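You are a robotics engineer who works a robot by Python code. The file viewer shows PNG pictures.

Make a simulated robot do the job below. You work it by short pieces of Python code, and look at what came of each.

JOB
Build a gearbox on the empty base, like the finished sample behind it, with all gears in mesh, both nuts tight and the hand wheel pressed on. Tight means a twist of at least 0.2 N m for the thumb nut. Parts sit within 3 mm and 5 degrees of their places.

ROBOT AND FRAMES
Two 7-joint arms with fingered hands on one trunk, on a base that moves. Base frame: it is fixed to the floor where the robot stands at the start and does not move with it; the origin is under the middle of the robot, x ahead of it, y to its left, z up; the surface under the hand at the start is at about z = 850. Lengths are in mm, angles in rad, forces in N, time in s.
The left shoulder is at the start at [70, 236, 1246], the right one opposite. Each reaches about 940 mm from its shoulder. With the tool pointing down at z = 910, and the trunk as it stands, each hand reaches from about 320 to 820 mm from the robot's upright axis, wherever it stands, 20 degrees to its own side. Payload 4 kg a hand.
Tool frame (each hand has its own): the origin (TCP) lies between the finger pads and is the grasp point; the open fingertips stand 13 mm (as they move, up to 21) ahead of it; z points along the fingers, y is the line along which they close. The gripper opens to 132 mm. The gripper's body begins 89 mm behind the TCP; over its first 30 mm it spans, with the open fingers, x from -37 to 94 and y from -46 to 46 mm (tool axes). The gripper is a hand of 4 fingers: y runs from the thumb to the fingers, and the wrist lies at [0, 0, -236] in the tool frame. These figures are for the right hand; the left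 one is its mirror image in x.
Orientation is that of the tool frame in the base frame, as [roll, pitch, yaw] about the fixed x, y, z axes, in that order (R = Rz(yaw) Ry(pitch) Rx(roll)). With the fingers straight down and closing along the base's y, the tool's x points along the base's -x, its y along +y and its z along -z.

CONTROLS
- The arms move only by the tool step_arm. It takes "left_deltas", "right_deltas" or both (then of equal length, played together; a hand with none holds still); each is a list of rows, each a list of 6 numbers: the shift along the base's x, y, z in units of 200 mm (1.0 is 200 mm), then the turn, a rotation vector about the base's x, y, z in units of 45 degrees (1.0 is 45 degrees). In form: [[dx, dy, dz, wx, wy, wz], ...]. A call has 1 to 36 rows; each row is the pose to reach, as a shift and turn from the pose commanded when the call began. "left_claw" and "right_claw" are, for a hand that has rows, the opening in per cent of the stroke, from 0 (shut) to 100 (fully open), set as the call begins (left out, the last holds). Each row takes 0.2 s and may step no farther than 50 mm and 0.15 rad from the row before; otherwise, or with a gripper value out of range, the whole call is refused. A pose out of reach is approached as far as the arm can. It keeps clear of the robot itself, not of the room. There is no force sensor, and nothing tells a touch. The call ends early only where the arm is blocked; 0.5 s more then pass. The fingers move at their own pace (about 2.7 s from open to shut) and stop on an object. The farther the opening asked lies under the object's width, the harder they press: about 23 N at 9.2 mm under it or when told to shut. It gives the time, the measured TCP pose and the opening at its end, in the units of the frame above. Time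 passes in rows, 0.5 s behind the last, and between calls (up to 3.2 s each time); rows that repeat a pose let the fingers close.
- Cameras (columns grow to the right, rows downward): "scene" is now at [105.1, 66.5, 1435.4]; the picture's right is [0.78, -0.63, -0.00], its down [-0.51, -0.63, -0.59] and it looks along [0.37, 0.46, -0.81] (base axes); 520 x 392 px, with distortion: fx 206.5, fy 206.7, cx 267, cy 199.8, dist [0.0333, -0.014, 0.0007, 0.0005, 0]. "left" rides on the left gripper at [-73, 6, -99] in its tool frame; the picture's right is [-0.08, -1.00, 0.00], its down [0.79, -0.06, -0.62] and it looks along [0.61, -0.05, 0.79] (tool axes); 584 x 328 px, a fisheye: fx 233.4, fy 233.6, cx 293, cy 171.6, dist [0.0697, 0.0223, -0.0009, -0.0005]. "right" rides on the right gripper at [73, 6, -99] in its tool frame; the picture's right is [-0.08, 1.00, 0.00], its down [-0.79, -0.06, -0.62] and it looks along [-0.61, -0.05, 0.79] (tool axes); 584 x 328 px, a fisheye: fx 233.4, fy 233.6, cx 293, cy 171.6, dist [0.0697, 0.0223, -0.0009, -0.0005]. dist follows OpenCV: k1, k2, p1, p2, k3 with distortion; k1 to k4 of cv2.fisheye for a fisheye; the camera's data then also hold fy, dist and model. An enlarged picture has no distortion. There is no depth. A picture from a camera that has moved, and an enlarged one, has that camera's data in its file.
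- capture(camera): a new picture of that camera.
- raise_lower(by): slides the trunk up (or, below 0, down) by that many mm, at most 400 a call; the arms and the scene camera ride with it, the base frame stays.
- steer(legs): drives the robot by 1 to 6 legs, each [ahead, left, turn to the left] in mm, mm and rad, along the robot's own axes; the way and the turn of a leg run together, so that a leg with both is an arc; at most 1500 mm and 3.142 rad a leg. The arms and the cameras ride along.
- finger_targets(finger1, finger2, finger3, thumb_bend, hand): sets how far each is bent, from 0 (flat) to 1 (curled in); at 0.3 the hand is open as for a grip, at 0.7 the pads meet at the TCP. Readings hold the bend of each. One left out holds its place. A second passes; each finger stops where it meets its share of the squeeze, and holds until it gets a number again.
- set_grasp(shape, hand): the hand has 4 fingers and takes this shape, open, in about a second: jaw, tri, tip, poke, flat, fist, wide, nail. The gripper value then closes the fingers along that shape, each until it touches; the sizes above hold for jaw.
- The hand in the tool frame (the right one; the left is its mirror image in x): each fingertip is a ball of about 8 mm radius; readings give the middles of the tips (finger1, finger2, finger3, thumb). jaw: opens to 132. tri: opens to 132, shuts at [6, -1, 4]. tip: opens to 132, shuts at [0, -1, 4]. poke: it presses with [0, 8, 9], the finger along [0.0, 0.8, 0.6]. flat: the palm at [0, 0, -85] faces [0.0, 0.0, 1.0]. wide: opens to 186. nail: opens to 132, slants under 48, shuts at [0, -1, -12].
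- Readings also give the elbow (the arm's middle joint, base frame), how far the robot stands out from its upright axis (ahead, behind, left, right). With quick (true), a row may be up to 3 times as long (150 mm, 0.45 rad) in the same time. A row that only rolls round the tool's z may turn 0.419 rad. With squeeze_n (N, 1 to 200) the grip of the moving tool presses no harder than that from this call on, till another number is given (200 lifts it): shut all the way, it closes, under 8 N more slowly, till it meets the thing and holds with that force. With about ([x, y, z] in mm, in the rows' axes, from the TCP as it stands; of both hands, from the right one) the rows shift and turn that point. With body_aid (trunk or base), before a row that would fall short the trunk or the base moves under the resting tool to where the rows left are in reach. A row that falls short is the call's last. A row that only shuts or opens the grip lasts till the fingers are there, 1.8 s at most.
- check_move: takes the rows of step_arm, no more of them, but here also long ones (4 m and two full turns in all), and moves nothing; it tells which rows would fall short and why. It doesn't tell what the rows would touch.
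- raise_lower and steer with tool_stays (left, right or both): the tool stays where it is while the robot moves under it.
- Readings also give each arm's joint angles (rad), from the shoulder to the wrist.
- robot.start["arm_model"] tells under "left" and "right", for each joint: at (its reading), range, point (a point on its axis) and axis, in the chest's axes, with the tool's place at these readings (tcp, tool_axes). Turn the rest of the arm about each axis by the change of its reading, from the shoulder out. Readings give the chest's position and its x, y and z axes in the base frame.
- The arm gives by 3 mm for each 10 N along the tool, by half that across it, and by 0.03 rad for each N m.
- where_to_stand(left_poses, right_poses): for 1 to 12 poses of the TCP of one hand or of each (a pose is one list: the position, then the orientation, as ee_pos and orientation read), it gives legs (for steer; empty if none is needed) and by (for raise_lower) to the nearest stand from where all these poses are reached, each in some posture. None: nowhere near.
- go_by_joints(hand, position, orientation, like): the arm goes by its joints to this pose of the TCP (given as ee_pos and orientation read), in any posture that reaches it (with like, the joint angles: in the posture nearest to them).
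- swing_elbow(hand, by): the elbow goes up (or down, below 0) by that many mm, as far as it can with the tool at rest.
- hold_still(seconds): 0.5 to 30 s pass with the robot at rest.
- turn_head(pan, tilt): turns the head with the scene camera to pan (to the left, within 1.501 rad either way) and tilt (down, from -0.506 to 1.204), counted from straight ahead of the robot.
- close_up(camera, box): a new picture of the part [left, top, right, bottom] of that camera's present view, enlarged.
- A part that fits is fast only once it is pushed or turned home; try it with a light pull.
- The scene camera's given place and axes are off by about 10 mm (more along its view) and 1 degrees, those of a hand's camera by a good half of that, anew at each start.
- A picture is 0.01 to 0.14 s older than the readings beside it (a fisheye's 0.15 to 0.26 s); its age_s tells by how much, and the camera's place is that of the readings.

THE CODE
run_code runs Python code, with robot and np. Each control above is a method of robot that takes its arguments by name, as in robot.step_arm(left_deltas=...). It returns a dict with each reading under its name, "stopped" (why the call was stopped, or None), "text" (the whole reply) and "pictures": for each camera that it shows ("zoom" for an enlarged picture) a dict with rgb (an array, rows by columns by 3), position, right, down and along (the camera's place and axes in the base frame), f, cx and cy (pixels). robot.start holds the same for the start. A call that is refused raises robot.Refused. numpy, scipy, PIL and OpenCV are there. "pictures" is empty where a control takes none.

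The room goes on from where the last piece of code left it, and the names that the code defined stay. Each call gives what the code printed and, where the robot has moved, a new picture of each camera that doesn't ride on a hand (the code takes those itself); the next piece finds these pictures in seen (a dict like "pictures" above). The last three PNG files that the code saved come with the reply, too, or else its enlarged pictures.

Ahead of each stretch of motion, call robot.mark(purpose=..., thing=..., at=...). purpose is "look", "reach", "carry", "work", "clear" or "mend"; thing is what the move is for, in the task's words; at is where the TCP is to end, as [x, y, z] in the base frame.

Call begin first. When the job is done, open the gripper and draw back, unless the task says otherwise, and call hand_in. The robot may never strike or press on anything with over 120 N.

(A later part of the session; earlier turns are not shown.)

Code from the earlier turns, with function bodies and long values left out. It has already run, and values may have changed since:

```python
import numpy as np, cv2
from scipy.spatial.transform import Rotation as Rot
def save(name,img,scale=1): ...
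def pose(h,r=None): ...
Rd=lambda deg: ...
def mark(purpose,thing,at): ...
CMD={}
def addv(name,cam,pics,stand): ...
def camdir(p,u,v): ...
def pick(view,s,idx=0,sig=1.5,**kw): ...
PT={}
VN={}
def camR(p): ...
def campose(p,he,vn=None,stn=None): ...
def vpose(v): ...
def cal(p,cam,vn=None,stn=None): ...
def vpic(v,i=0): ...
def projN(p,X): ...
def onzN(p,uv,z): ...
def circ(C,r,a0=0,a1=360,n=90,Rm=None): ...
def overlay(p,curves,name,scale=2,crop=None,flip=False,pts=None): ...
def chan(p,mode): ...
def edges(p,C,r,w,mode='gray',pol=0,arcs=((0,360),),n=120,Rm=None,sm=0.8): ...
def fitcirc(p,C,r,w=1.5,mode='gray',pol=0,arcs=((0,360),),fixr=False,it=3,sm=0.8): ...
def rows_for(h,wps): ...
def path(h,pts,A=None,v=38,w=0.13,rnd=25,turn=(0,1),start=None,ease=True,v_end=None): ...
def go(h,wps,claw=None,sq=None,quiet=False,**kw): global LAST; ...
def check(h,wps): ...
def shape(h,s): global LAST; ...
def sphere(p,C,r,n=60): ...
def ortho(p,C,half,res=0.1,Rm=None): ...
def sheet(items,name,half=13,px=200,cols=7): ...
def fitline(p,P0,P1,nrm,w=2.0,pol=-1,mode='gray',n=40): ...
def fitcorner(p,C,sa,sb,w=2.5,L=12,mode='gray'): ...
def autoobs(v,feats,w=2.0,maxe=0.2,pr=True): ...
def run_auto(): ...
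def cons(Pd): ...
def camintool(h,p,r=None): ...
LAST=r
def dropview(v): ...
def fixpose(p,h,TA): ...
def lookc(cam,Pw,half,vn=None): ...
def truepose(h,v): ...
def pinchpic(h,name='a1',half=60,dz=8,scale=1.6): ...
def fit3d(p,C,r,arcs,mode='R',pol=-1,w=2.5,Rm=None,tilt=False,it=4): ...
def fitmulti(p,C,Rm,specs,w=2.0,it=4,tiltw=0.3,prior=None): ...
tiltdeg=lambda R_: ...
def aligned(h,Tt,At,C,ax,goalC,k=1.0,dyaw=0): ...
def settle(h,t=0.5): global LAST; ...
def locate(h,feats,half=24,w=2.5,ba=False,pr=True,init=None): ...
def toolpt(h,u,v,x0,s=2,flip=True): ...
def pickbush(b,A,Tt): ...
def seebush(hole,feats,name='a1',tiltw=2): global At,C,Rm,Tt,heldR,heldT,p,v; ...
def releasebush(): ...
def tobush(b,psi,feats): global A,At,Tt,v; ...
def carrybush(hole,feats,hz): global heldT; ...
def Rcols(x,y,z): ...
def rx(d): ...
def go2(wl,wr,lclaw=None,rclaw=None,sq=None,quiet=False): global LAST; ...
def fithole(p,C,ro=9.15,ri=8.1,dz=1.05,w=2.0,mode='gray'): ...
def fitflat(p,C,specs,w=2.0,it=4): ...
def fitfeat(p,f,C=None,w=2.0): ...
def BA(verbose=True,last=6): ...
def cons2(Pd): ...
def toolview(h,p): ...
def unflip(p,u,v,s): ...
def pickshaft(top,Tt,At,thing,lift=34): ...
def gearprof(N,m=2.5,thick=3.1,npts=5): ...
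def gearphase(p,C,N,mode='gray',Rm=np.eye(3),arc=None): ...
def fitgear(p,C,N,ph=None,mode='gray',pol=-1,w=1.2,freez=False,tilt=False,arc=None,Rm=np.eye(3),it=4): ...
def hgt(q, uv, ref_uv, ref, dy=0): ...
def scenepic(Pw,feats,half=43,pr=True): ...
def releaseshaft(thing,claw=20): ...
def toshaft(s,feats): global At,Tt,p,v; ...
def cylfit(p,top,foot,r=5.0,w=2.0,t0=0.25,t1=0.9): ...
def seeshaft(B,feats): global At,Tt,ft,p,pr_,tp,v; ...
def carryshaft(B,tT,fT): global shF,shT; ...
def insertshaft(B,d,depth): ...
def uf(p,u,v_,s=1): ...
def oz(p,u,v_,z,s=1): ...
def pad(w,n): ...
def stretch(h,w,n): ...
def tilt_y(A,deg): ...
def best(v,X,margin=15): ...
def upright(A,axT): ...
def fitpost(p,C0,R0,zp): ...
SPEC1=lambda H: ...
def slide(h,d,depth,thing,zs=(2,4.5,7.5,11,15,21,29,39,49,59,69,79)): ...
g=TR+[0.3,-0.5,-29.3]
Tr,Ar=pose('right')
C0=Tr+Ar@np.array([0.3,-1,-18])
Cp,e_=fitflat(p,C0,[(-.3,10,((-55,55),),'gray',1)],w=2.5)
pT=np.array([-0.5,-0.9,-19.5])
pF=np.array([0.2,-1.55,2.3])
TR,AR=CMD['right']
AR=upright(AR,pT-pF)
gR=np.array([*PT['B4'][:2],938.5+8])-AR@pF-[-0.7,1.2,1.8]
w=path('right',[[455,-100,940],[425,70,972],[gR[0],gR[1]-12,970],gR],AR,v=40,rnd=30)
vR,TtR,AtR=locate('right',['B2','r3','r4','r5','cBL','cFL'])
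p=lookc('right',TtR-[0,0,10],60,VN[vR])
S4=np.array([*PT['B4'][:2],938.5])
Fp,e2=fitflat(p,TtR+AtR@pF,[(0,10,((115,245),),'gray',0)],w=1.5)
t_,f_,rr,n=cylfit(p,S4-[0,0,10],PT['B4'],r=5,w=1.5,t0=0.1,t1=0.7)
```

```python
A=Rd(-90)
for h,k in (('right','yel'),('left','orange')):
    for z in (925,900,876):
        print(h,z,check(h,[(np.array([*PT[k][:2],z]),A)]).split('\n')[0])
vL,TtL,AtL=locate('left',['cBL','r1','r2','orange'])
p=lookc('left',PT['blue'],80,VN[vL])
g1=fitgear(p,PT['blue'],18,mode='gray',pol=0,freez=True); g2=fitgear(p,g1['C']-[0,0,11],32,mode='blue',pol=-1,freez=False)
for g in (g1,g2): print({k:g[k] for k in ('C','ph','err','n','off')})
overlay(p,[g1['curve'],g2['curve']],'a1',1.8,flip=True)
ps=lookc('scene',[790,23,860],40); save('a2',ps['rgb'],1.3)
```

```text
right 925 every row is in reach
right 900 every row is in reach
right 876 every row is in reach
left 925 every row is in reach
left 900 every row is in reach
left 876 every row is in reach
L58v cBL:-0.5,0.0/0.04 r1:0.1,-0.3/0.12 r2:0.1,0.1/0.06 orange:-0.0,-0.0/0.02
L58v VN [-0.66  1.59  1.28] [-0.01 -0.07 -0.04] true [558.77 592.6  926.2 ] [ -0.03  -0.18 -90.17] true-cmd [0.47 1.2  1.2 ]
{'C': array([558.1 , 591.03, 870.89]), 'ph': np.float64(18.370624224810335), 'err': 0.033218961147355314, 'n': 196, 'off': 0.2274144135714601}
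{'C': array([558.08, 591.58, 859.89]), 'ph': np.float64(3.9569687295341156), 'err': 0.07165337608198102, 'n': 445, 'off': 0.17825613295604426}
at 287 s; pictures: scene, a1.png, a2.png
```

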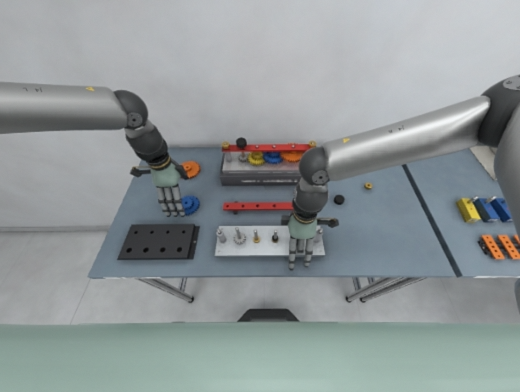

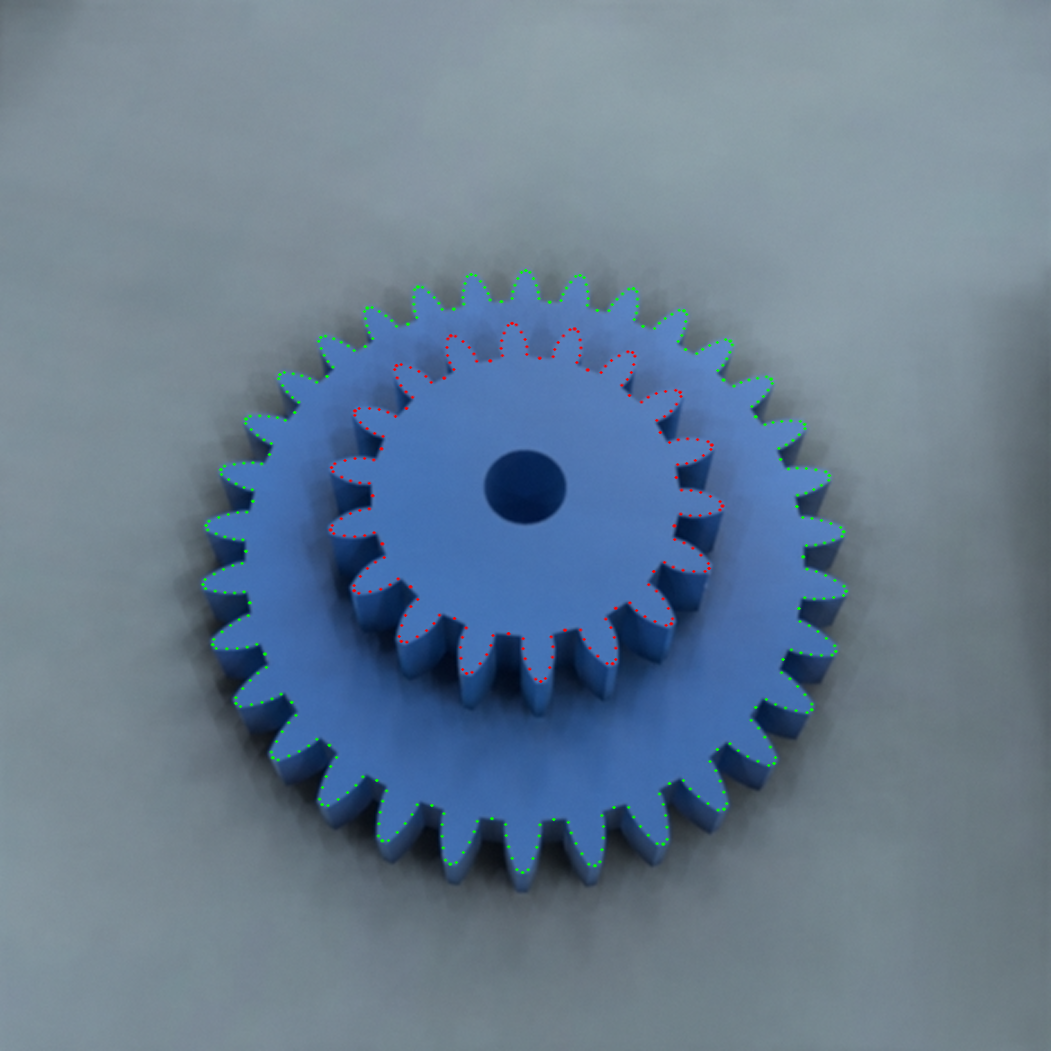

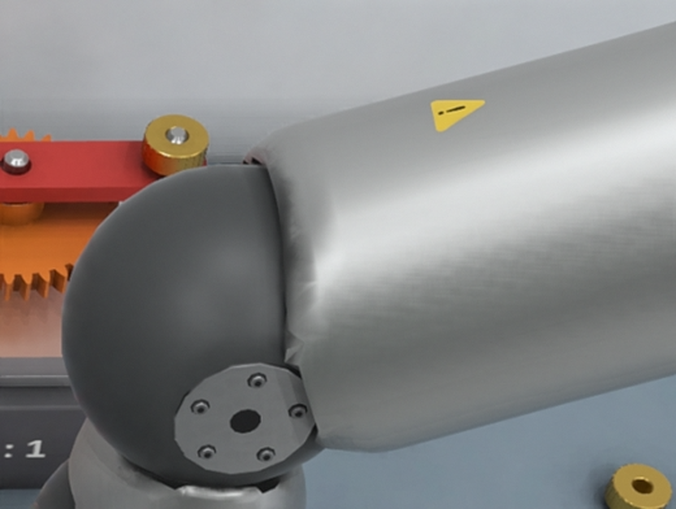

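```python
PT['blue']=np.array([558.1,591.2,871.5])
ps=lookc('scene',[800,560,851.5],40)
overlay(ps,[np.array([[a,b,851.5] for b in np.linspace(480,760,60)]) for a in (790,810,830)],'a1',1.6)
po=lookc('left',[800,600,851.5],70,VN[vL]); overlay(po,[np.array([[a,b,851.5] for b in np.linspace(480,760,60)]) for a in (790,810,830)],'a2',1.4,flip=True)
```

```text
at 287 s; pictures: a1.png, a2.png
```

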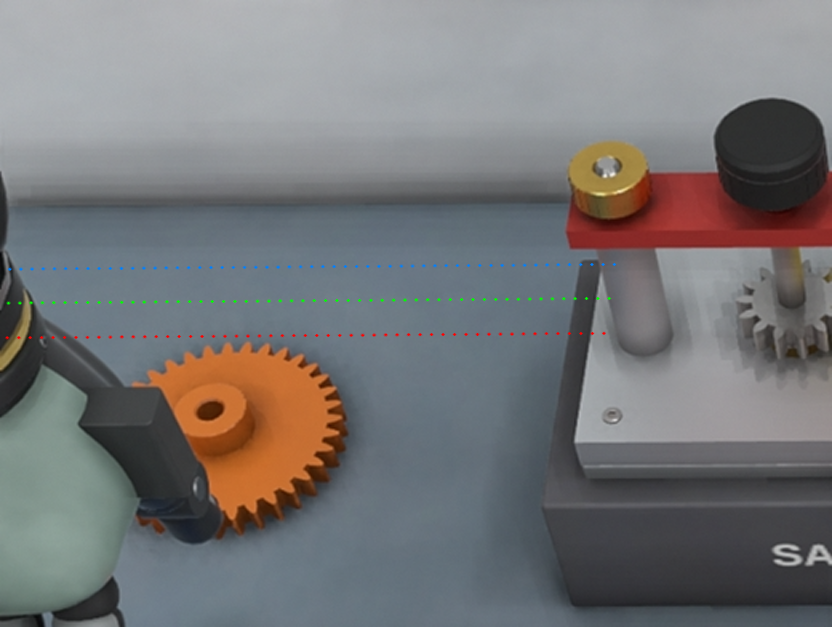

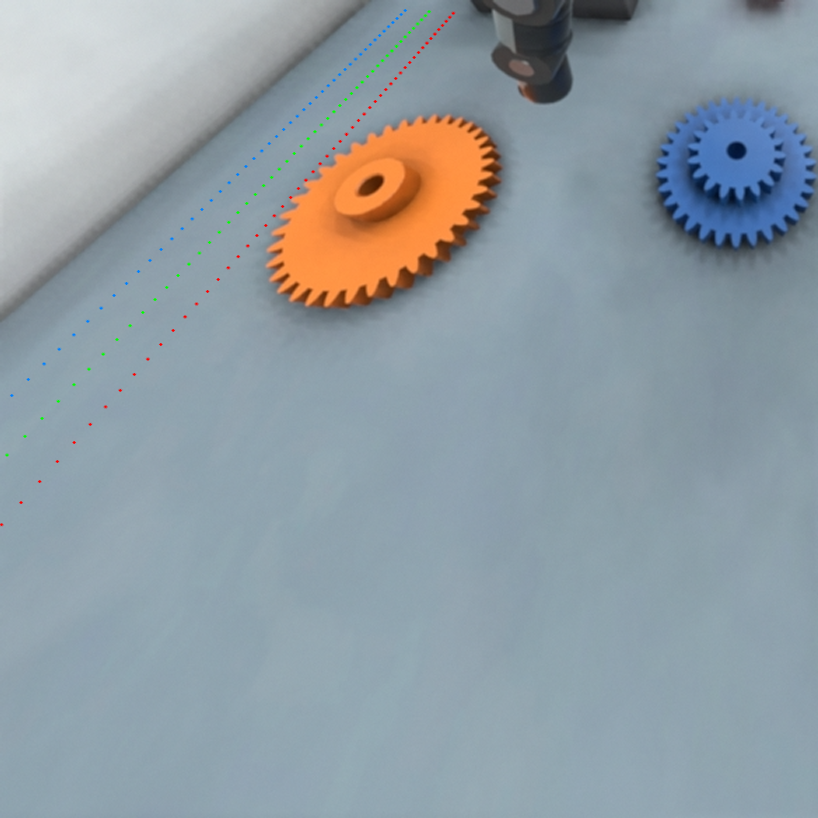

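```python
TR,AR=CMD['right']; mark('clear','tall spacer',TR+[0,0,80])
go('right',[(TR+[0,0,.3],AR),(TR+[0,0,1],AR),(TR+[0,0,3],AR)],claw=30,quiet=True)
A=Rd(-90); gR=np.array([715.3,22.5,912]); mark('reach','yellow gear',gR)
go('right',path('right',[[TR[0],TR[1],975],[520,70,972],[670,23,940],gR],A,v=42,rnd=35,turn=(0.3,0.8)),quiet=True); shape('right','jaw')
vR,TtR,AtR=locate('right',['cBR','cFR','r6','r5'])
p=lookc('right',PT['yel'],80,VN[vR])
g1=fitgear(p,[*PT['yel'][:2],871.5],16,mode='gray',pol=0,freez=True,w=2); g2=fitgear(p,g1['C']-[0,0,10],28,mode='brass',pol=-1,freez=True)
for g in (g1,g2): print({k:g[k] for k in ('C','ph','err','n','off')})
overlay(p,[g1['curve'],g2['curve']],'a1',1.8,flip=True); print(LAST['chest position'])
```

```text
[[23.8, 73.9, 5.3], [0.1, 72.8, 5.4], [-23.0, 75.1, 5.4], [0.7, -71.2, 4.2]] [0.3, 0.3, 0.29, 0.31] 130.2
R59v cBR:0.1,0.1/0.04 cFR:-1.1,-0.2/0.64! r6:1.0,-1.1/0.17 r5:0.5,0.1/0.21!
R59v VN [-2.63  1.41  2.47] [ 0.07 -1.09  0.1 ] true [713.84  27.14 915.9 ] [  0.77   0.24 -89.75] true-cmd [-1.46  4.64  3.9 ]
{'C': array([714.86,  23.95, 872.  ]), 'ph': np.float64(19.283415946068168), 'err': 0.1861050137375912, 'n': 94, 'off': 0.11514238073677942}
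{'C': array([714.86,  25.25, 860.43]), 'ph': np.float64(11.748038735764911), 'err': 0.17285405310262547, 'n': 140, 'off': 0.15839513394423158}
[-101.0, 284.8, 1324.7]
at 295 s; pictures: scene, a1.png
```

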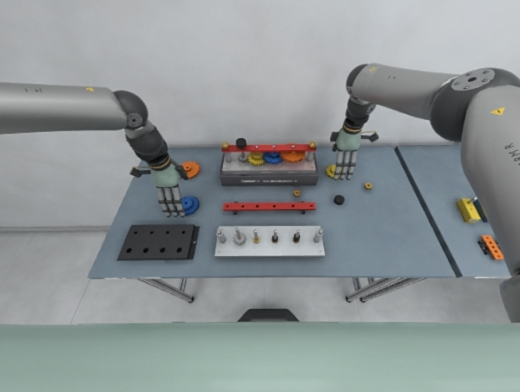

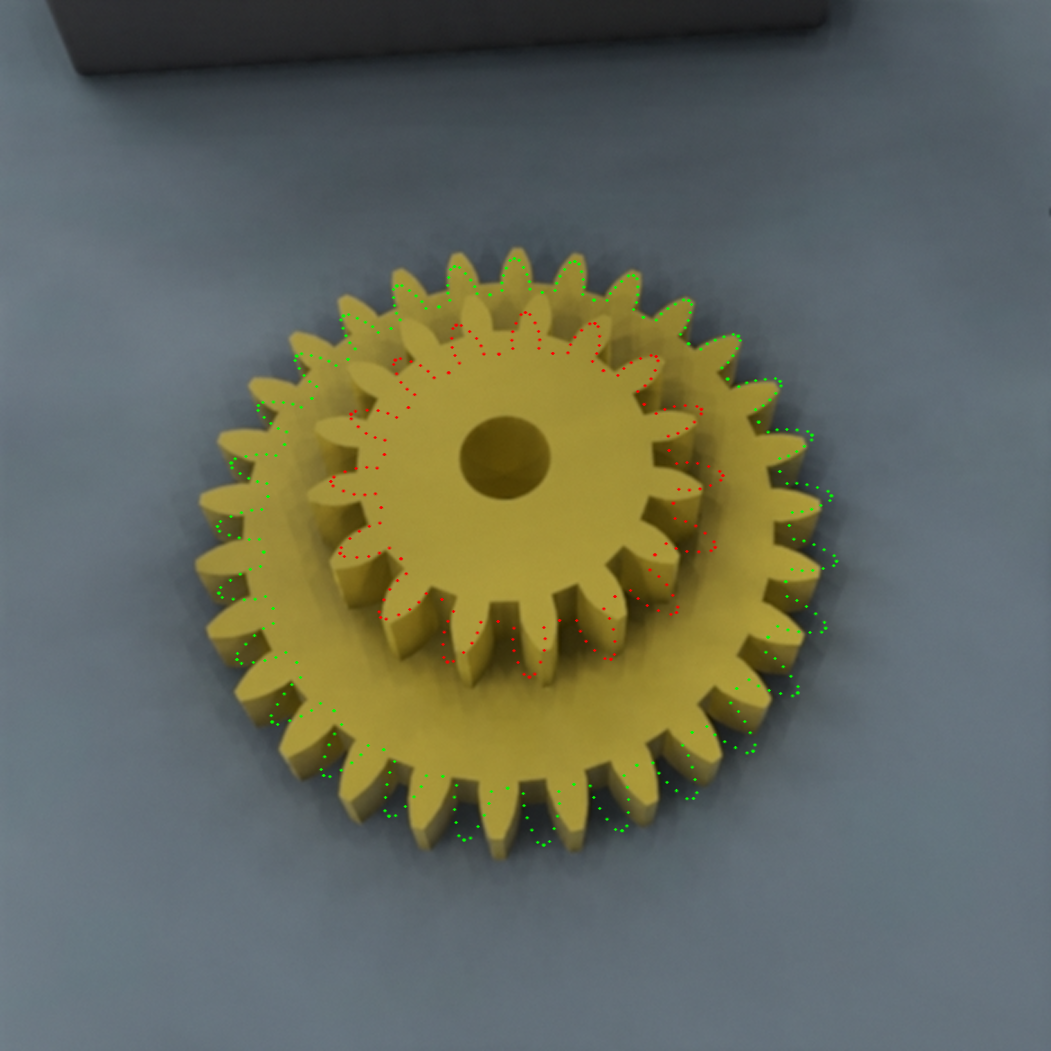

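```python
dropview(vR)
Tr,Ar=pose('right'); p=lookc('right',PT['yel'],80)
Cb,rb,e_,E=fitcirc(p,[*PT['yel'][:2],871.5],5.15,w=4,pol=1,fixr=True,it=5); print(Cb,e_)
g1=fitgear(p,Cb,16,mode='gray',pol=0,freez=True,w=1.2); g2=fitgear(p,g1['C']-[0,0,10],28,mode='brass',pol=-1,freez=True,tilt=True)
for g in (g1,g2): print({k:g[k] for k in ('C','ph','err','n','off')},g['R'][:,2])
print(g1['C']-Tr,Tr-CMD['right'][0])
overlay(p,[g1['curve'],g2['curve']],'a1',1.8,flip=True)
```

```text
[712.5   24.18 871.5 ] 0.040138663007474484
{'C': array([712.49,  24.79, 870.27]), 'ph': np.float64(7.551187586018535), 'err': 0.03510628965270279, 'n': 201, 'off': 0.23286347852119055} [0. 0. 1.]
{'C': array([712.48,  24.38, 858.99]), 'ph': np.float64(7.566174596794624), 'err': 0.04700697060482531, 'n': 375, 'off': 0.2406729938197103} [0. 0. 1.]
[ -2.19  -0.81 -43.03] [-0.62  3.1   1.3 ]
at 295 s; pictures: a1.png
```

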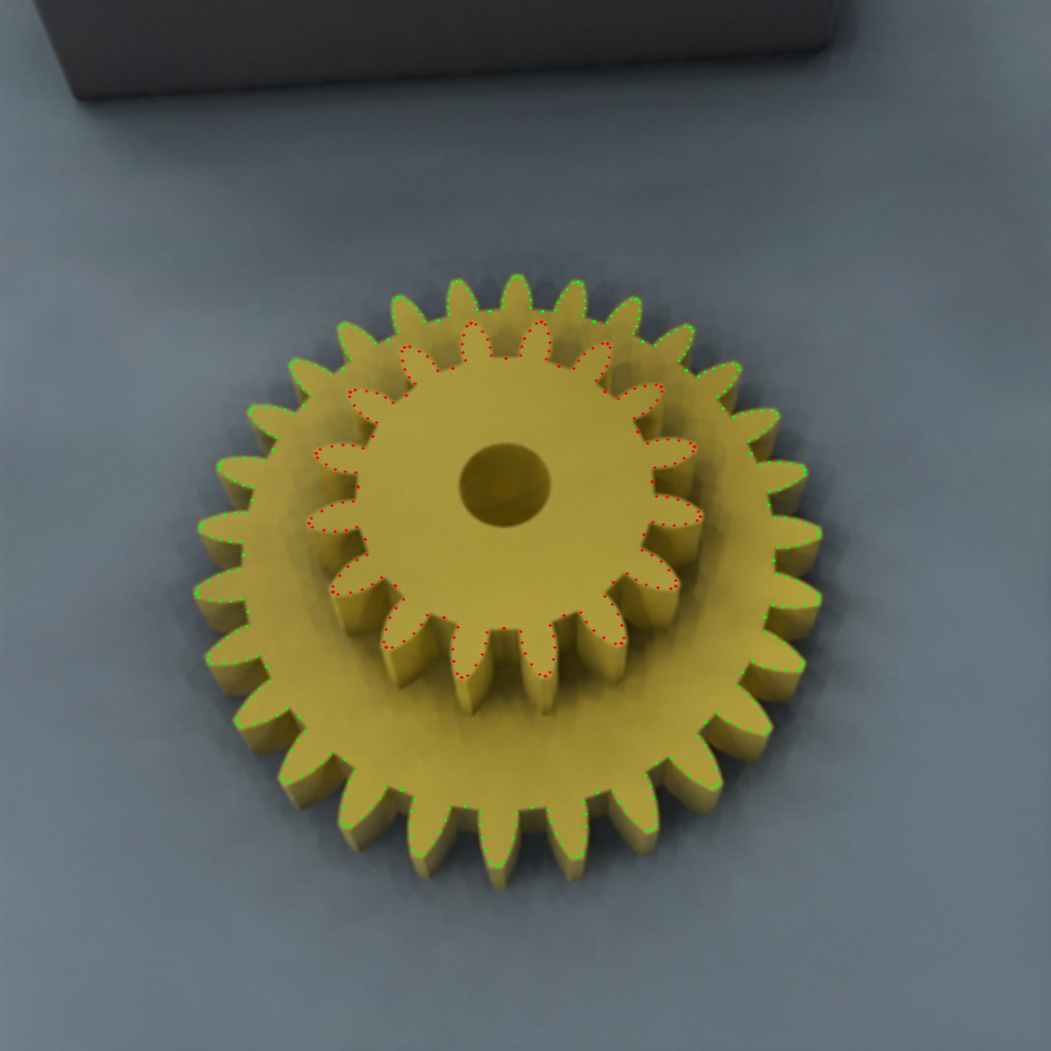

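```python
TR,AR=CMD['right']; A=Rot.from_euler('z',-3.9,degrees=True).as_matrix()@AR
g=TR+np.array([712.48,24.38,859.0+16.2])-Tr+[0.5,0,0]; mark('reach','yellow gear',g)
w=path('right',[g+[0,0,16],g],A,v=5.5,rnd=6,turn=(0,0.6)); print(len(w))
r=go('right',w,claw=44); print(r['right_fingertips'])
Tr,Ar=pose('right'); p=lookc('right',Tr-[0,0,8],100)
Cb,rb,e_,E=fitcirc(p,Tr-[0,0,4],5.15,w=4,pol=1,fixr=True,it=5)
g1=fitgear(p,Cb,16,mode='gray',pol=0,freez=True,w=1.2); g2=fitgear(p,g1['C']-[0,0,12],28,mode='brass',pol=-1,freez=True,tilt=True)
for g_ in (g1,g2): print(Ar.T@(g_['C']-Tr),{k:g_[k] for k in ('ph','err','n','off')},g_['R'][:,2])
overlay(p,[g1['curve'],g2['curve']],'a1',1.8,flip=True)
```

```text
10
t=297.4 right T=[711.52  25.18 875.1 ] rxyz=[  0.03  -0.11 -93.68] gap=58.0 q=[1.515, 0.257, -2.21, 0.663, -1.084, 0.459, -0.965]
    meas-cmd [-2.07  3.9   1.2 ] [-0.12 -0.03  0.22]
[[23.3, 36.9, 5.2], [-1.0, 36.7, 4.9], [-22.8, 35.9, 5.3], [-1.1, -39.0, 3.9]]
[-0.03 -1.04  5.82] {'ph': np.float64(7.572924246809389), 'err': 0.0422204235657232, 'n': 187, 'off': 0.23706998276768823} [-0.  0.  1.]
[ 0.51 -1.03 17.17] {'ph': np.float64(7.49712035374628), 'err': 0.06181537794676498, 'n': 313, 'off': 0.23580296805361425} [-0.    0.01  1.  ]
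at 297 s; pictures: scene, a1.png
```

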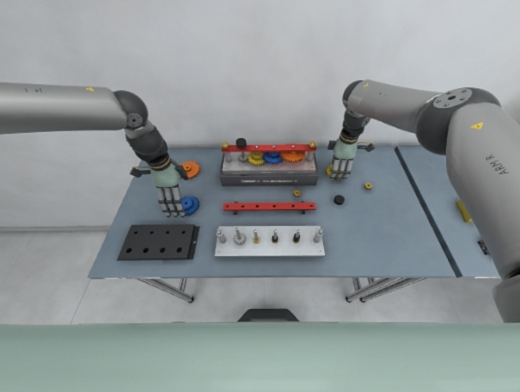

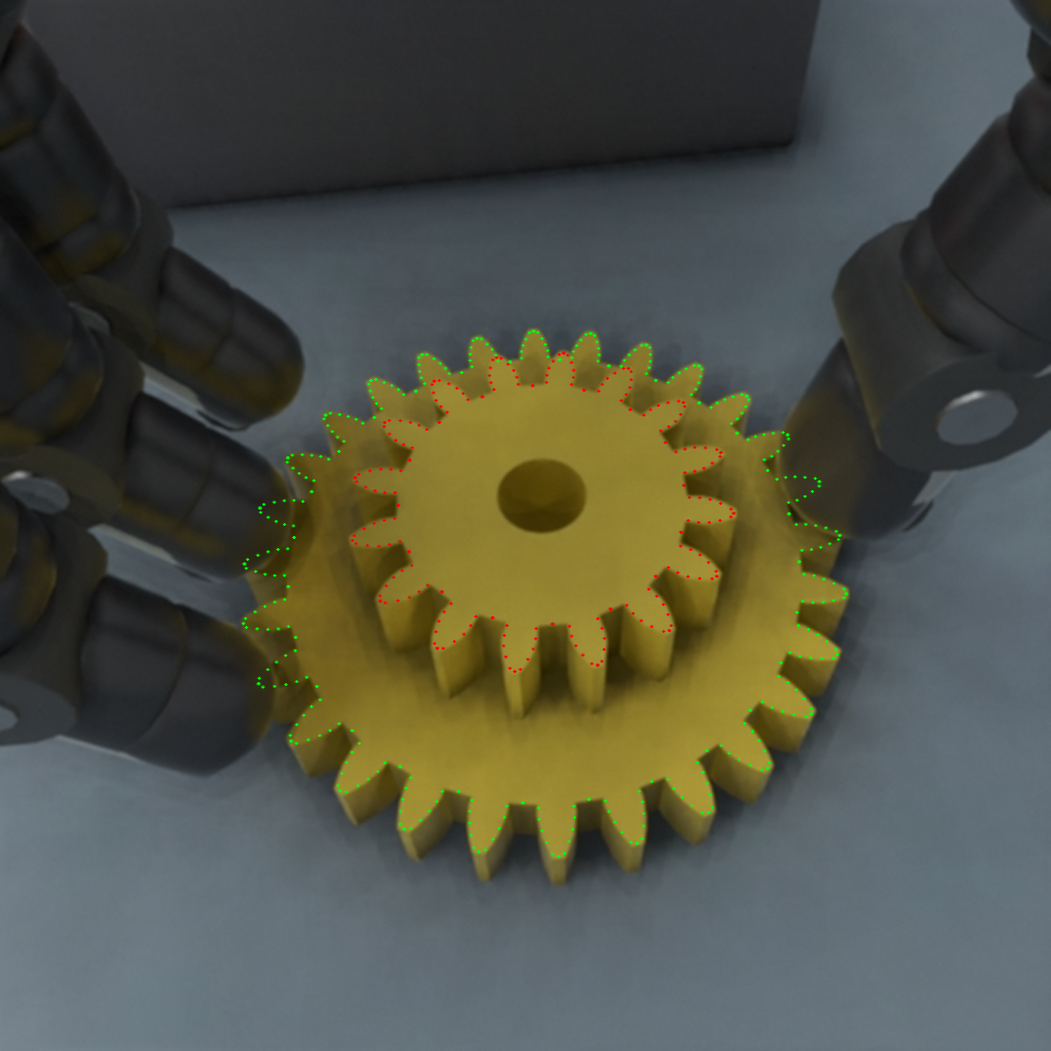

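```python
TR,AR=CMD['right']; g=TR+[0.2,-0.2,-1.6]
go('right',[(g,AR)]*2,quiet=True)
r=go('right',[(g,AR)]*5,claw=0,sq=14); print(r['right_fingertips'])
mark('carry','yellow gear',g+[0,0,25]); r=go('right',[(g+[0,0,z],AR) for z in (2,6,12,19,25,28)]); print(r['right_fingertips'])
def heldgear(h,Nt,Nb,mode,z0=4.0,vn=None,T=None,A=None,name='a1',dz=12):
    T_,A_=(T,A) if T is not None else pose(h)
    p=lookc(h,T_-[0,0,8],100,vn)
    Cb,rb,e_,E=fitcirc(p,T_+A_@np.array([0,-1,z0]),5.15,w=4,pol=1,fixr=True,it=5)
    g1=fitgear(p,Cb,Nt,mode='gray',pol=0,freez=True,w=1.2,tilt=True) if Nt else dict(C=Cb,R=np.eye(3),curve=circ(Cb,5.15),ph=0,err=e_,n=0,off=0)
    Rm=Rot.from_rotvec(np.cross([0,0,1],g1['R'][:,2])).as_matrix()
    g2=fitgear(p,g1['C']-dz*g1['R'][:,2],Nb,mode=mode,pol=-1,freez=True,tilt=True,Rm=Rm,it=5)
    for g_ in (g1,g2): print(A_.T@(g_['C']-T_),g_['C'],{k:round(float(g_[k]),2) for k in ('ph','err','n','off')},g_['R'][:,2])
    overlay(p,[g1['curve'],g2['curve']],name,1.8,flip=True)
    return p,g1,g2
p,g1,g2=heldgear('right',16,28,'brass')
```

```text
t=299.4 right T=[711.71  23.44 873.6 ] rxyz=[ -0.09  -0.11 -93.68] gap=47.5 q=[1.511, 0.255, -2.211, 0.66, -1.08, 0.461, -0.967]
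    meas-cmd [-2.08  2.36  1.3 ] [-0.11  0.1   0.22]
[[22.8, 28.0, 5.8], [0.8, 34.5, 5.4], [-23.2, 25.6, 4.9], [-0.3, -36.5, 4.3]]
t=300.9 right T=[713.17  22.78 901.6 ] rxyz=[  0.03  -0.11 -93.68] gap=47.3 q=[1.567, 0.284, -2.192, 0.721, -1.122, 0.449, -0.965]
    meas-cmd [-0.63  1.69  1.3 ] [-0.12 -0.03  0.22]
[[22.8, 28.0, 5.8], [0.8, 34.5, 5.4], [-23.4, 26.3, 6.0], [-0.3, -36.5, 4.3]]
[-0.49 -2.44  3.36] [715.63  23.1  898.24] {'ph': 7.53, 'err': 0.04, 'n': 204.0, 'off': 0.23} [-0.01  0.    1.  ]
[-0.29 -2.49 15.32] [715.68  22.87 886.28] {'ph': 7.48, 'err': 0.04, 'n': 256.0, 'off': 0.24} [-0.01  0.    1.  ]
at 301 s; pictures: scene, a1.png
```

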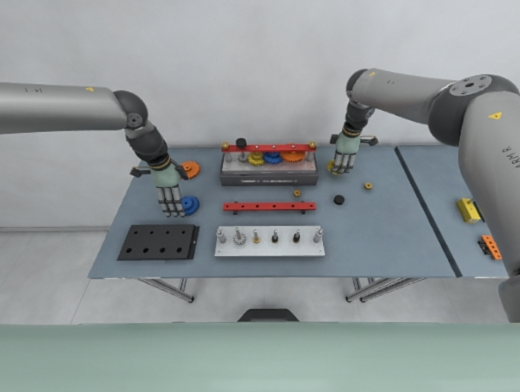

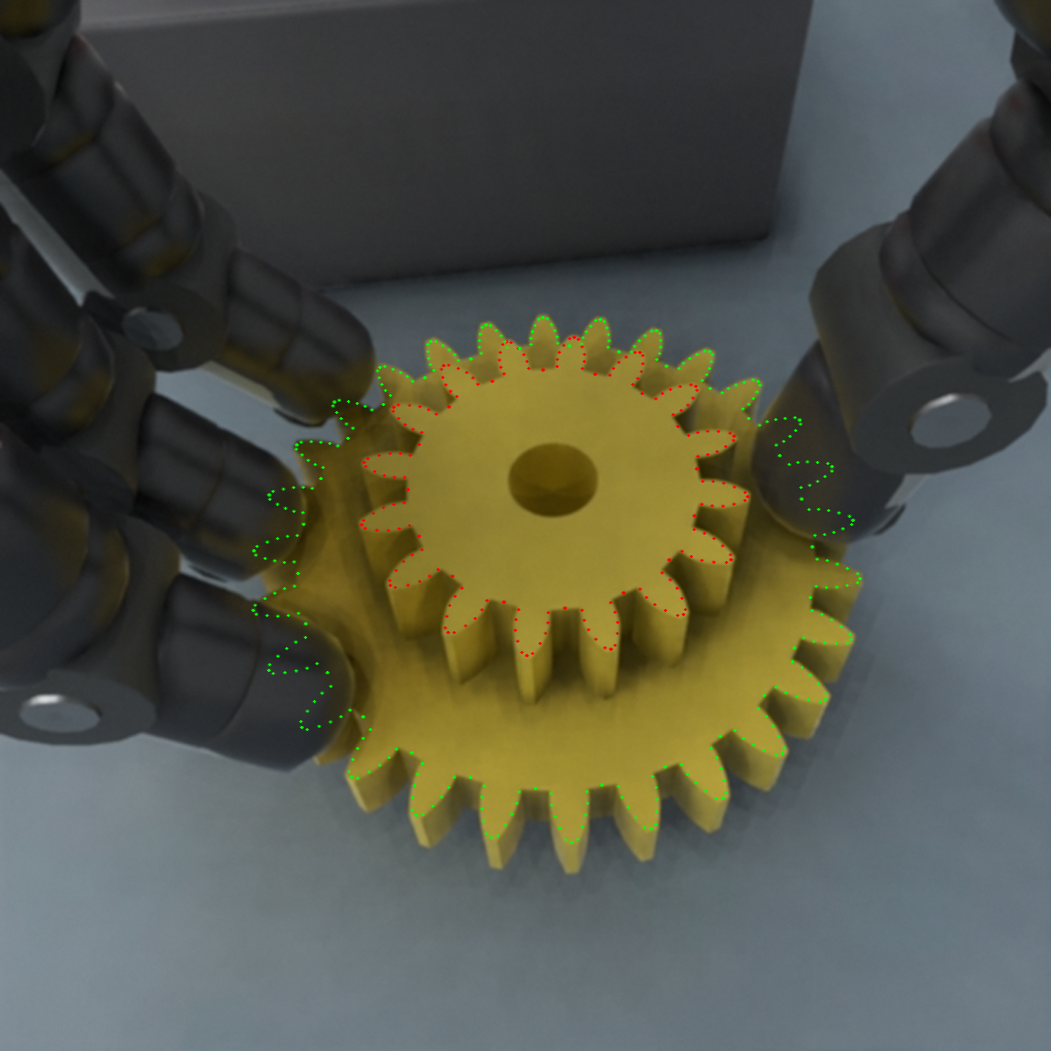

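```python
TR,AR=CMD['right']; mark('mend','yellow gear',TR-[0,0,26])
go('right',[(TR-[0,0,z],AR) for z in (4,11,18,24,27,27.6)],quiet=True)
g=TR+[0.8,0,-25.4]
go('right',[(TR-[0,0,27.4],AR),(TR-[0,0,26],AR),(g,AR)],claw=45,quiet=True)
r=go('right',[(g,AR)]*5,claw=0,sq=14); print(r['right_fingertips'])
p,g1,g2=heldgear('right',16,28,'brass',z0=6)
```

```text
t=306.3 right T=[714.42  22.86 875.5 ] rxyz=[  0.03  -0.11 -93.68] gap=32.3 q=[1.513, 0.255, -2.21, 0.656, -1.086, 0.463, -0.97]
    meas-cmd [-0.18  1.78  0.6 ] [-0.12 -0.03  0.22]
[[23.3, 15.5, 5.1], [0.3, 26.3, 4.6], [-23.3, 14.9, 5.3], [0.4, -29.4, 3.0]]
[-1.02 -1.73  6.39] [716.21  23.75 869.11] {'ph': 8.75, 'err': 0.04, 'n': 191.0, 'off': 0.24} [0. 0. 1.]
[-0.26 -1.7  17.44] [716.14  22.98 858.06] {'ph': 8.69, 'err': 0.06, 'n': 217.0, 'off': 0.21} [-0.    0.01  1.  ]
at 306 s; pictures: scene, a1.png
```

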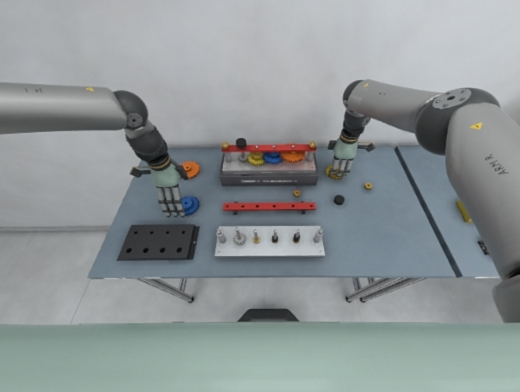

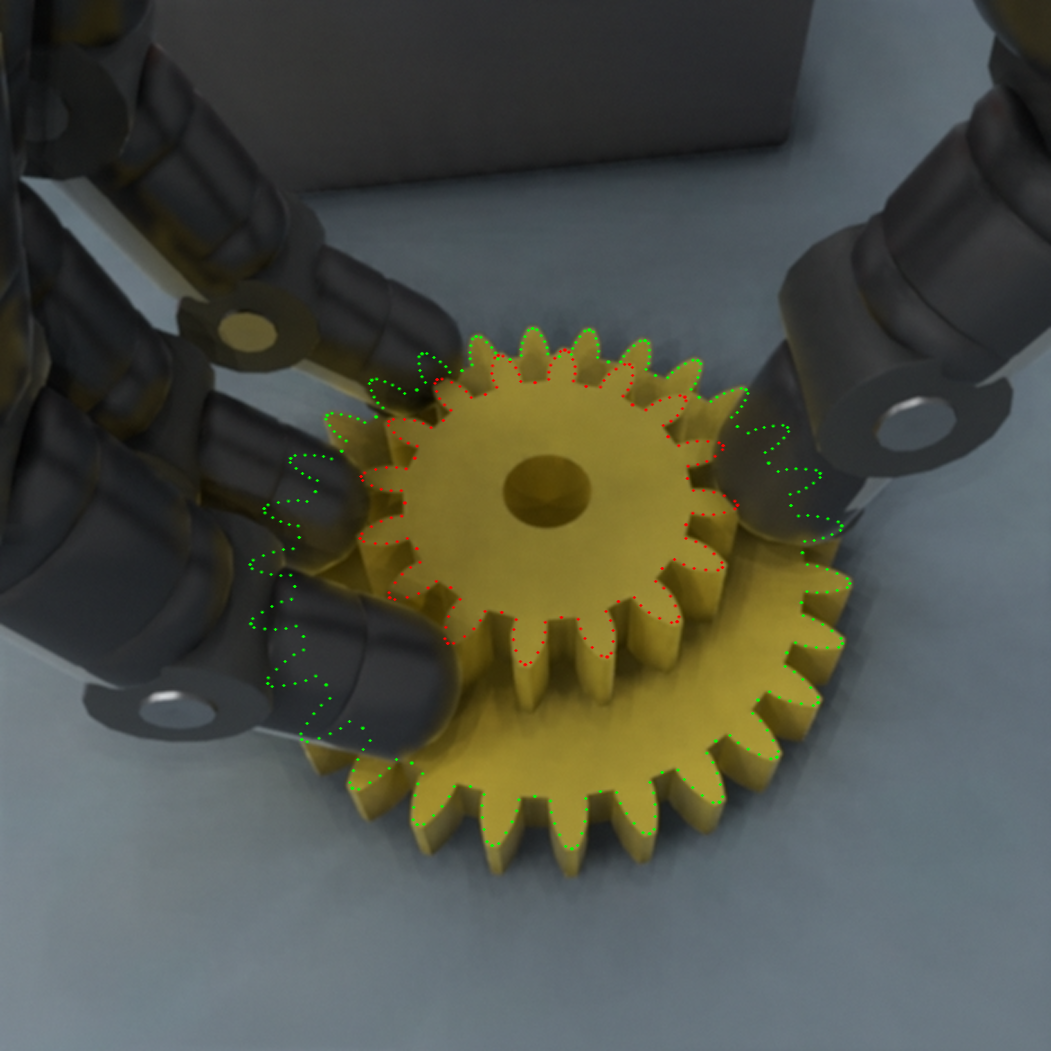

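```python
g,AR=CMD['right']; mark('carry','yellow gear',g+[0,0,28]); r=go('right',[(g+[0,0,z],AR) for z in (2,6,12,19,25,28)]); print(r['right_fingertips'])
p,g1,g2=heldgear('right',16,28,'brass',z0=6)
Tr,Ar=pose('right'); gC=Ar.T@(g2['C']-Tr); gAx=Ar.T@g2['R'][:,2]; gX=Ar.T@g2['R'][:,0]
```

```text
t=308.0 right T=[711.31  23.3  904.4 ] rxyz=[  0.03  -0.11 -93.68] gap=31.3 q=[1.574, 0.291, -2.183, 0.735, -1.129, 0.442, -0.963]
    meas-cmd [-3.28  2.22  1.5 ] [-0.12 -0.03  0.22]
[[22.9, 15.1, 5.0], [0.3, 26.3, 4.6], [-23.3, 14.3, 5.5], [0.4, -29.4, 3.0]]
[-1.18 -1.11  6.12] [712.5   24.39 898.28] {'ph': 8.73, 'err': 0.04, 'n': 170.0, 'off': 0.23} [ 0. -0.  1.]
[-0.79 -1.08 17.62] [712.45  23.98 886.78] {'ph': 8.63, 'err': 0.04, 'n': 206.0, 'off': 0.22} [-0. -0.  1.]
at 308 s; pictures: scene, a1.png
```

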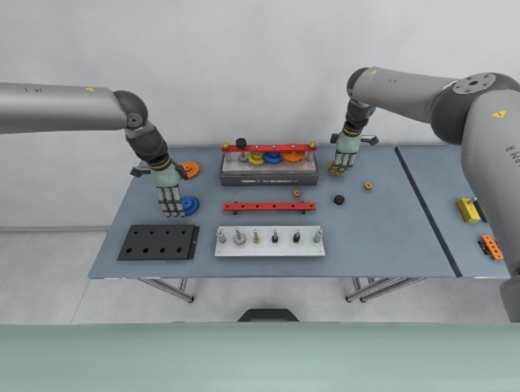

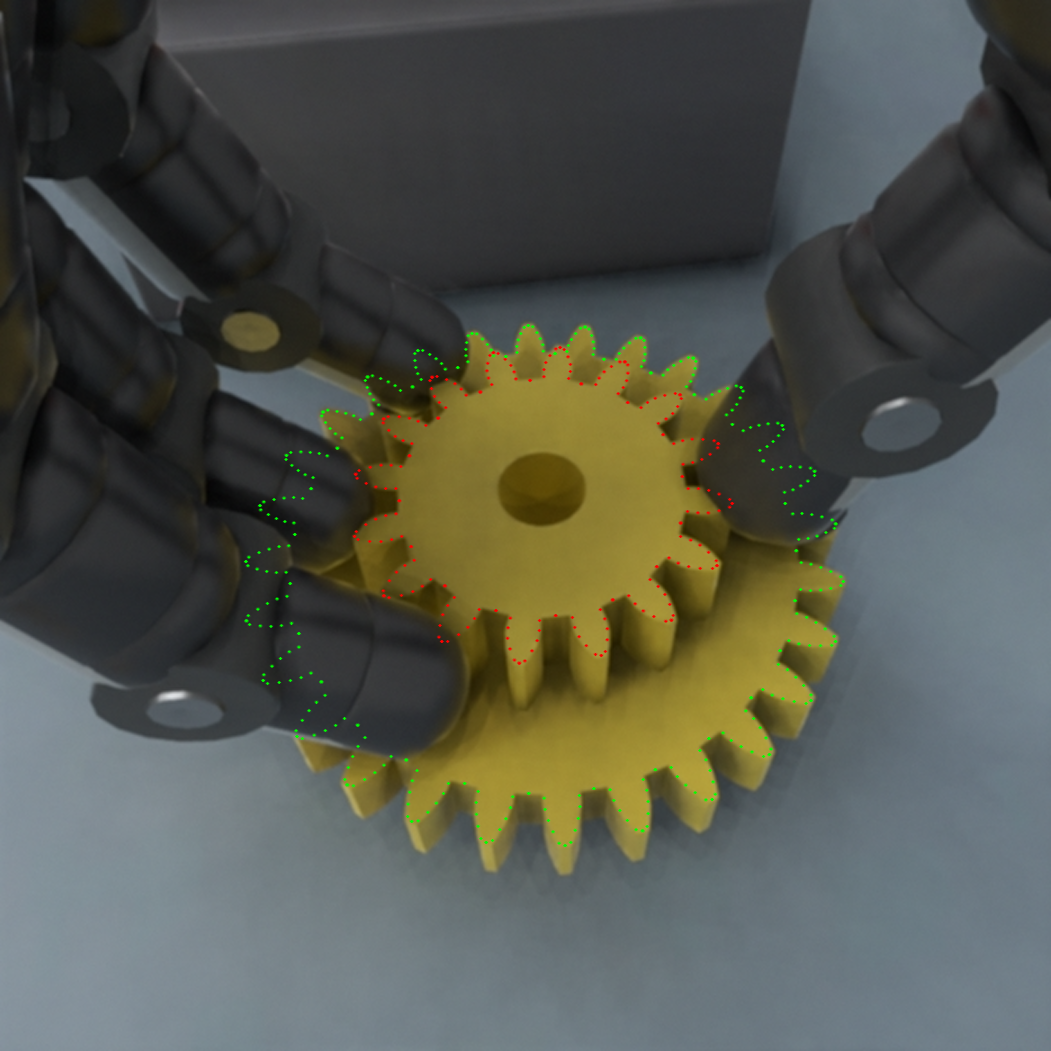

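```python
def meshphase(ph1,N1,N2):
    """phase of a gear on the right (-b) of a gear with phase ph1"""
    p1=360/N1; d1=(ph1+90+p1/2)%p1-p1/2
    return (90-d1*N1/N2+180/N2)%(360/N2)
def wrapd(x,N): p_=360/N; return (x+p_/2)%p_-p_/2
want=meshphase(2.9,14,28); dy=wrapd(want-g2['ph'],28); print(want,dy)
TR,AR=CMD['right']; AR=Rot.from_euler('z',dy,degrees=True).as_matrix()@AR
S2=np.array([*PT['h2'][:2],938.5]); gR=S2+[0,0,7+8]-AR@gC-[-1,1.5,2]; mark('carry','yellow gear',gR)
w=path('right',[[660,25,950],[540,110,988],[425,290,988],gR],AR,v=36,rnd=45,turn=(0.2,0.8)); print(len(w),check('right',w))
go('right',w,quiet=True); settle('right')
vR,TtR,AtR=locate('right',['cBL','cFL','r1','r2','r3','r4','blue'])
p,g1,g2=heldgear('right',16,28,'brass',z0=6,vn=VN[vR],T=TtR,A=AtR); print('off',g2['C']-S2)
q=lookc('right',S2-[0,0,40],45,VN[vR]); t_,f_,rr,n=cylfit(q,S2-[0,0,30],PT['B2'],r=5,w=1.5,t0=0.3,t1=0.8); print('shaft',t_,f_,rr,n)
overlay(q,[circ(PT['B2'],11),circ(S2,2.5)],'a2',1.3,flip=True)
```

```text
11.407142857142855 2.7746049233472085
16 every row is in reach
right fingertips at the last pose, as now bent (base frame): [[231.0, 449.0, 966.0], [212.0, 466.0, 966.0], [213.0, 492.0, 966.0], [263.0, 488.0, 968.0]]
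t=312.9 right T=[412.26 337.29 971.3 ] rxyz=[ -0.26  -0.06 -90.93] gap=31.6 q=[1.782, 0.065, -1.909, 1.932, -1.194, 0.086, 0.291]
    meas-cmd [-3.09  5.33  2.18]
R60v cBL:-0.2,-0.1/0.03 cFL:0.6,-0.7/0.43! r1:-0.9,0.1/0.28! r2:0.1,0.0/0.03 r3:-0.0,0.1/0.07 r4:0.0,0.0/0.10 blue:0.0,-0.0/0.04
R60v VN [ 2.04 -2.81  0.91] [0.21 0.19 0.06] true [413.89 334.86 972.47] [ -0.46   0.15 -90.87] true-cmd [-1.45  2.9   3.35]
[-1.45 -1.19  6.57] [415.05 336.3  965.9 ] {'ph': 11.63, 'err': 0.04, 'n': 172.0, 'off': 0.24} [0.03 0.   1.  ]
[-0.86 -0.95 18.02] [414.71 335.75 954.45] {'ph': 11.53, 'err': 0.04, 'n': 196.0, 'off': 0.18} [ 0.02 -0.    1.  ]
off [-0.72  1.52 15.95]
shaft [416.73 334.14 908.49] [414.51 334.4  877.04] 5.0375 15
at 313 s; pictures: scene, a1.png, a2.png
```

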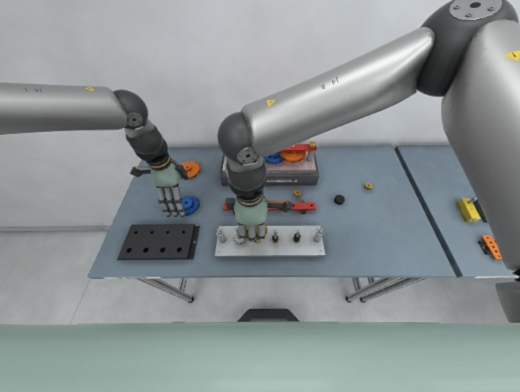

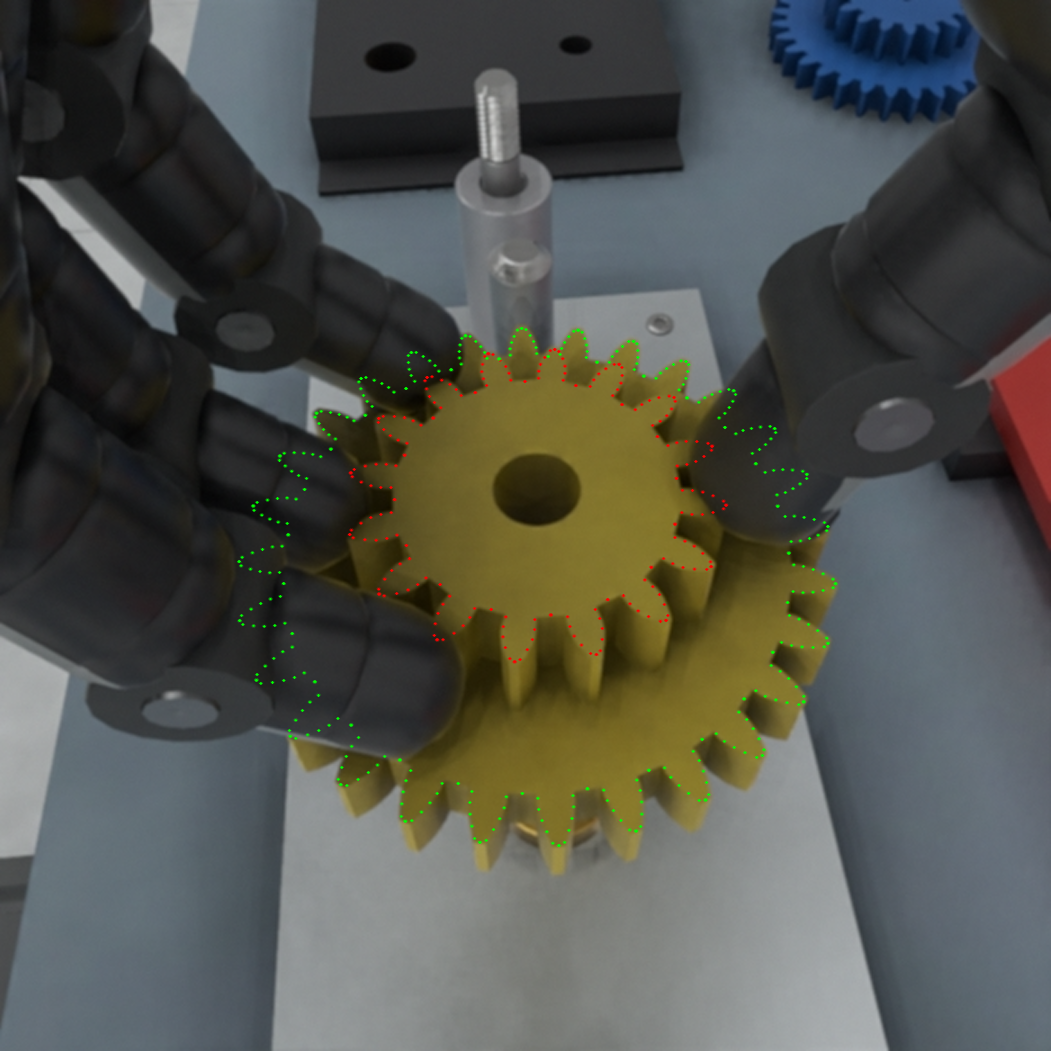

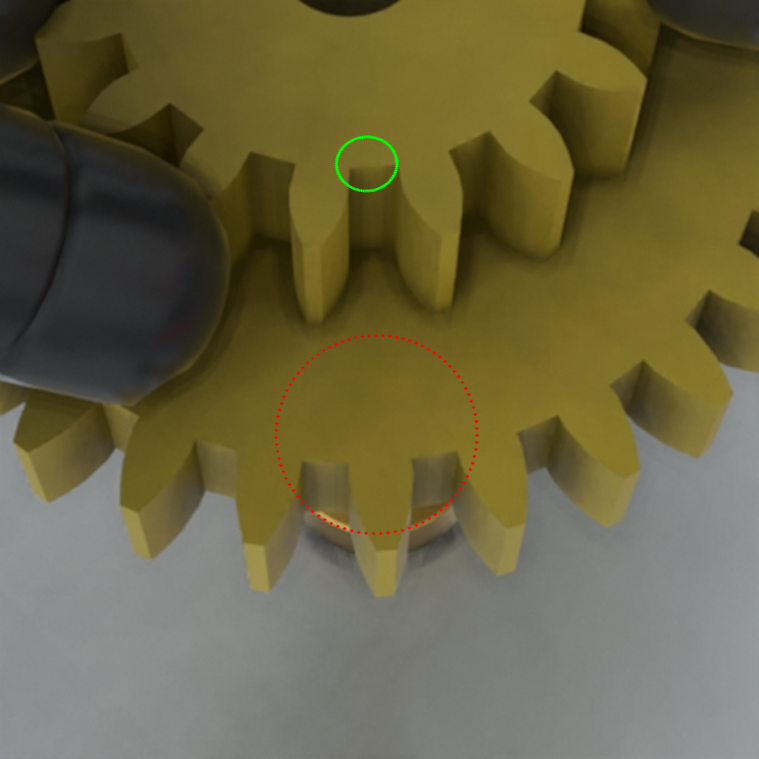

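```python
ax=g2['R'][:,2]*0.5+g1['R'][:,2]*0.5; bot=g2['C']-8*ax+[0,0.15,0]
g0,A0=aligned('right',TtR,AtR,bot,ax,[S2[0],S2[1],bot[2]-2],k=0.9,dyaw=-0.15); depth=bot[2]-2-890.3
mark('work','yellow gear',g0-[0,0,depth])
go('right',[(g0-[0,0,z],A0) for z in (0,2.5,5.5,8.5,12,16,21,28,36,44,depth-4,depth-1,depth)],quiet=True); settle('right')
vR,TtR,AtR=locate('right',['cBL','cFL','r2','r3','r4','r5'])
p=lookc('right',TtR-[0,0,8],100,VN[vR])
g2=fitgear(p,TtR+AtR@np.array([-0.86,-0.95,18.0]),28,mode='brass',pol=-1,freez=True,tilt=True,it=5,w=1.5); print(AtR.T@(g2['C']-TtR),{k:g2[k] for k in ('C','ph','err','n')},g2['R'][:,2])
q=lookc('right',[*PT['h1'][:2],887.7],32,VN[vR])
gp=fitgear(q,[*PT['h1'][:2],887.7],14,ph=np.radians(2.9),pol=0,w=0.8,arc=(90,95)); print({k:gp[k] for k in ('C','ph','err','n','off')})
overlay(p,[g2['curve']],'a1',1.5,flip=True); overlay(q,[gp['curve'],g2['curve']],'a2',1.6,flip=True)
```

```text
t=316.1 right T=[414.08 332.16 915.  ] rxyz=[  1.24  -0.06 -91.45] gap=31.4 q=[1.689, 0.033, -2.009, 1.885, -1.129, -0.042, 0.274]
    meas-cmd [-1.6   1.86  2.05]
R61v cBL:-0.1,-0.2/0.04 cFL:0.0,0.1/0.02 r2:0.2,0.0/0.07 r3:0.0,0.0/0.06 r4:-0.0,0.0/0.06 r5:-0.0,-0.0/0.03
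R61v VN [ 0.48 -0.32  0.08] [0.16 0.06 0.05] true [414.4  332.12 915.27] [  1.18   0.1  -91.4 ] true-cmd [-1.29  1.82  2.32]
[-1.01 -0.91 18.13] {'C': array([415.7 , 333.13, 897.17]), 'ph': np.float64(10.981003896351226), 'err': 0.050460505727688496, 'n': 180} [-0.01 -0.01  1.  ]
{'C': array([416.03, 387.16, 887.7 ]), 'ph': np.float64(2.936673474654227), 'err': 0.05305345679905846, 'n': 82, 'off': 0.1406795524337475}
at 316 s; pictures: scene, a1.png, a2.png
```

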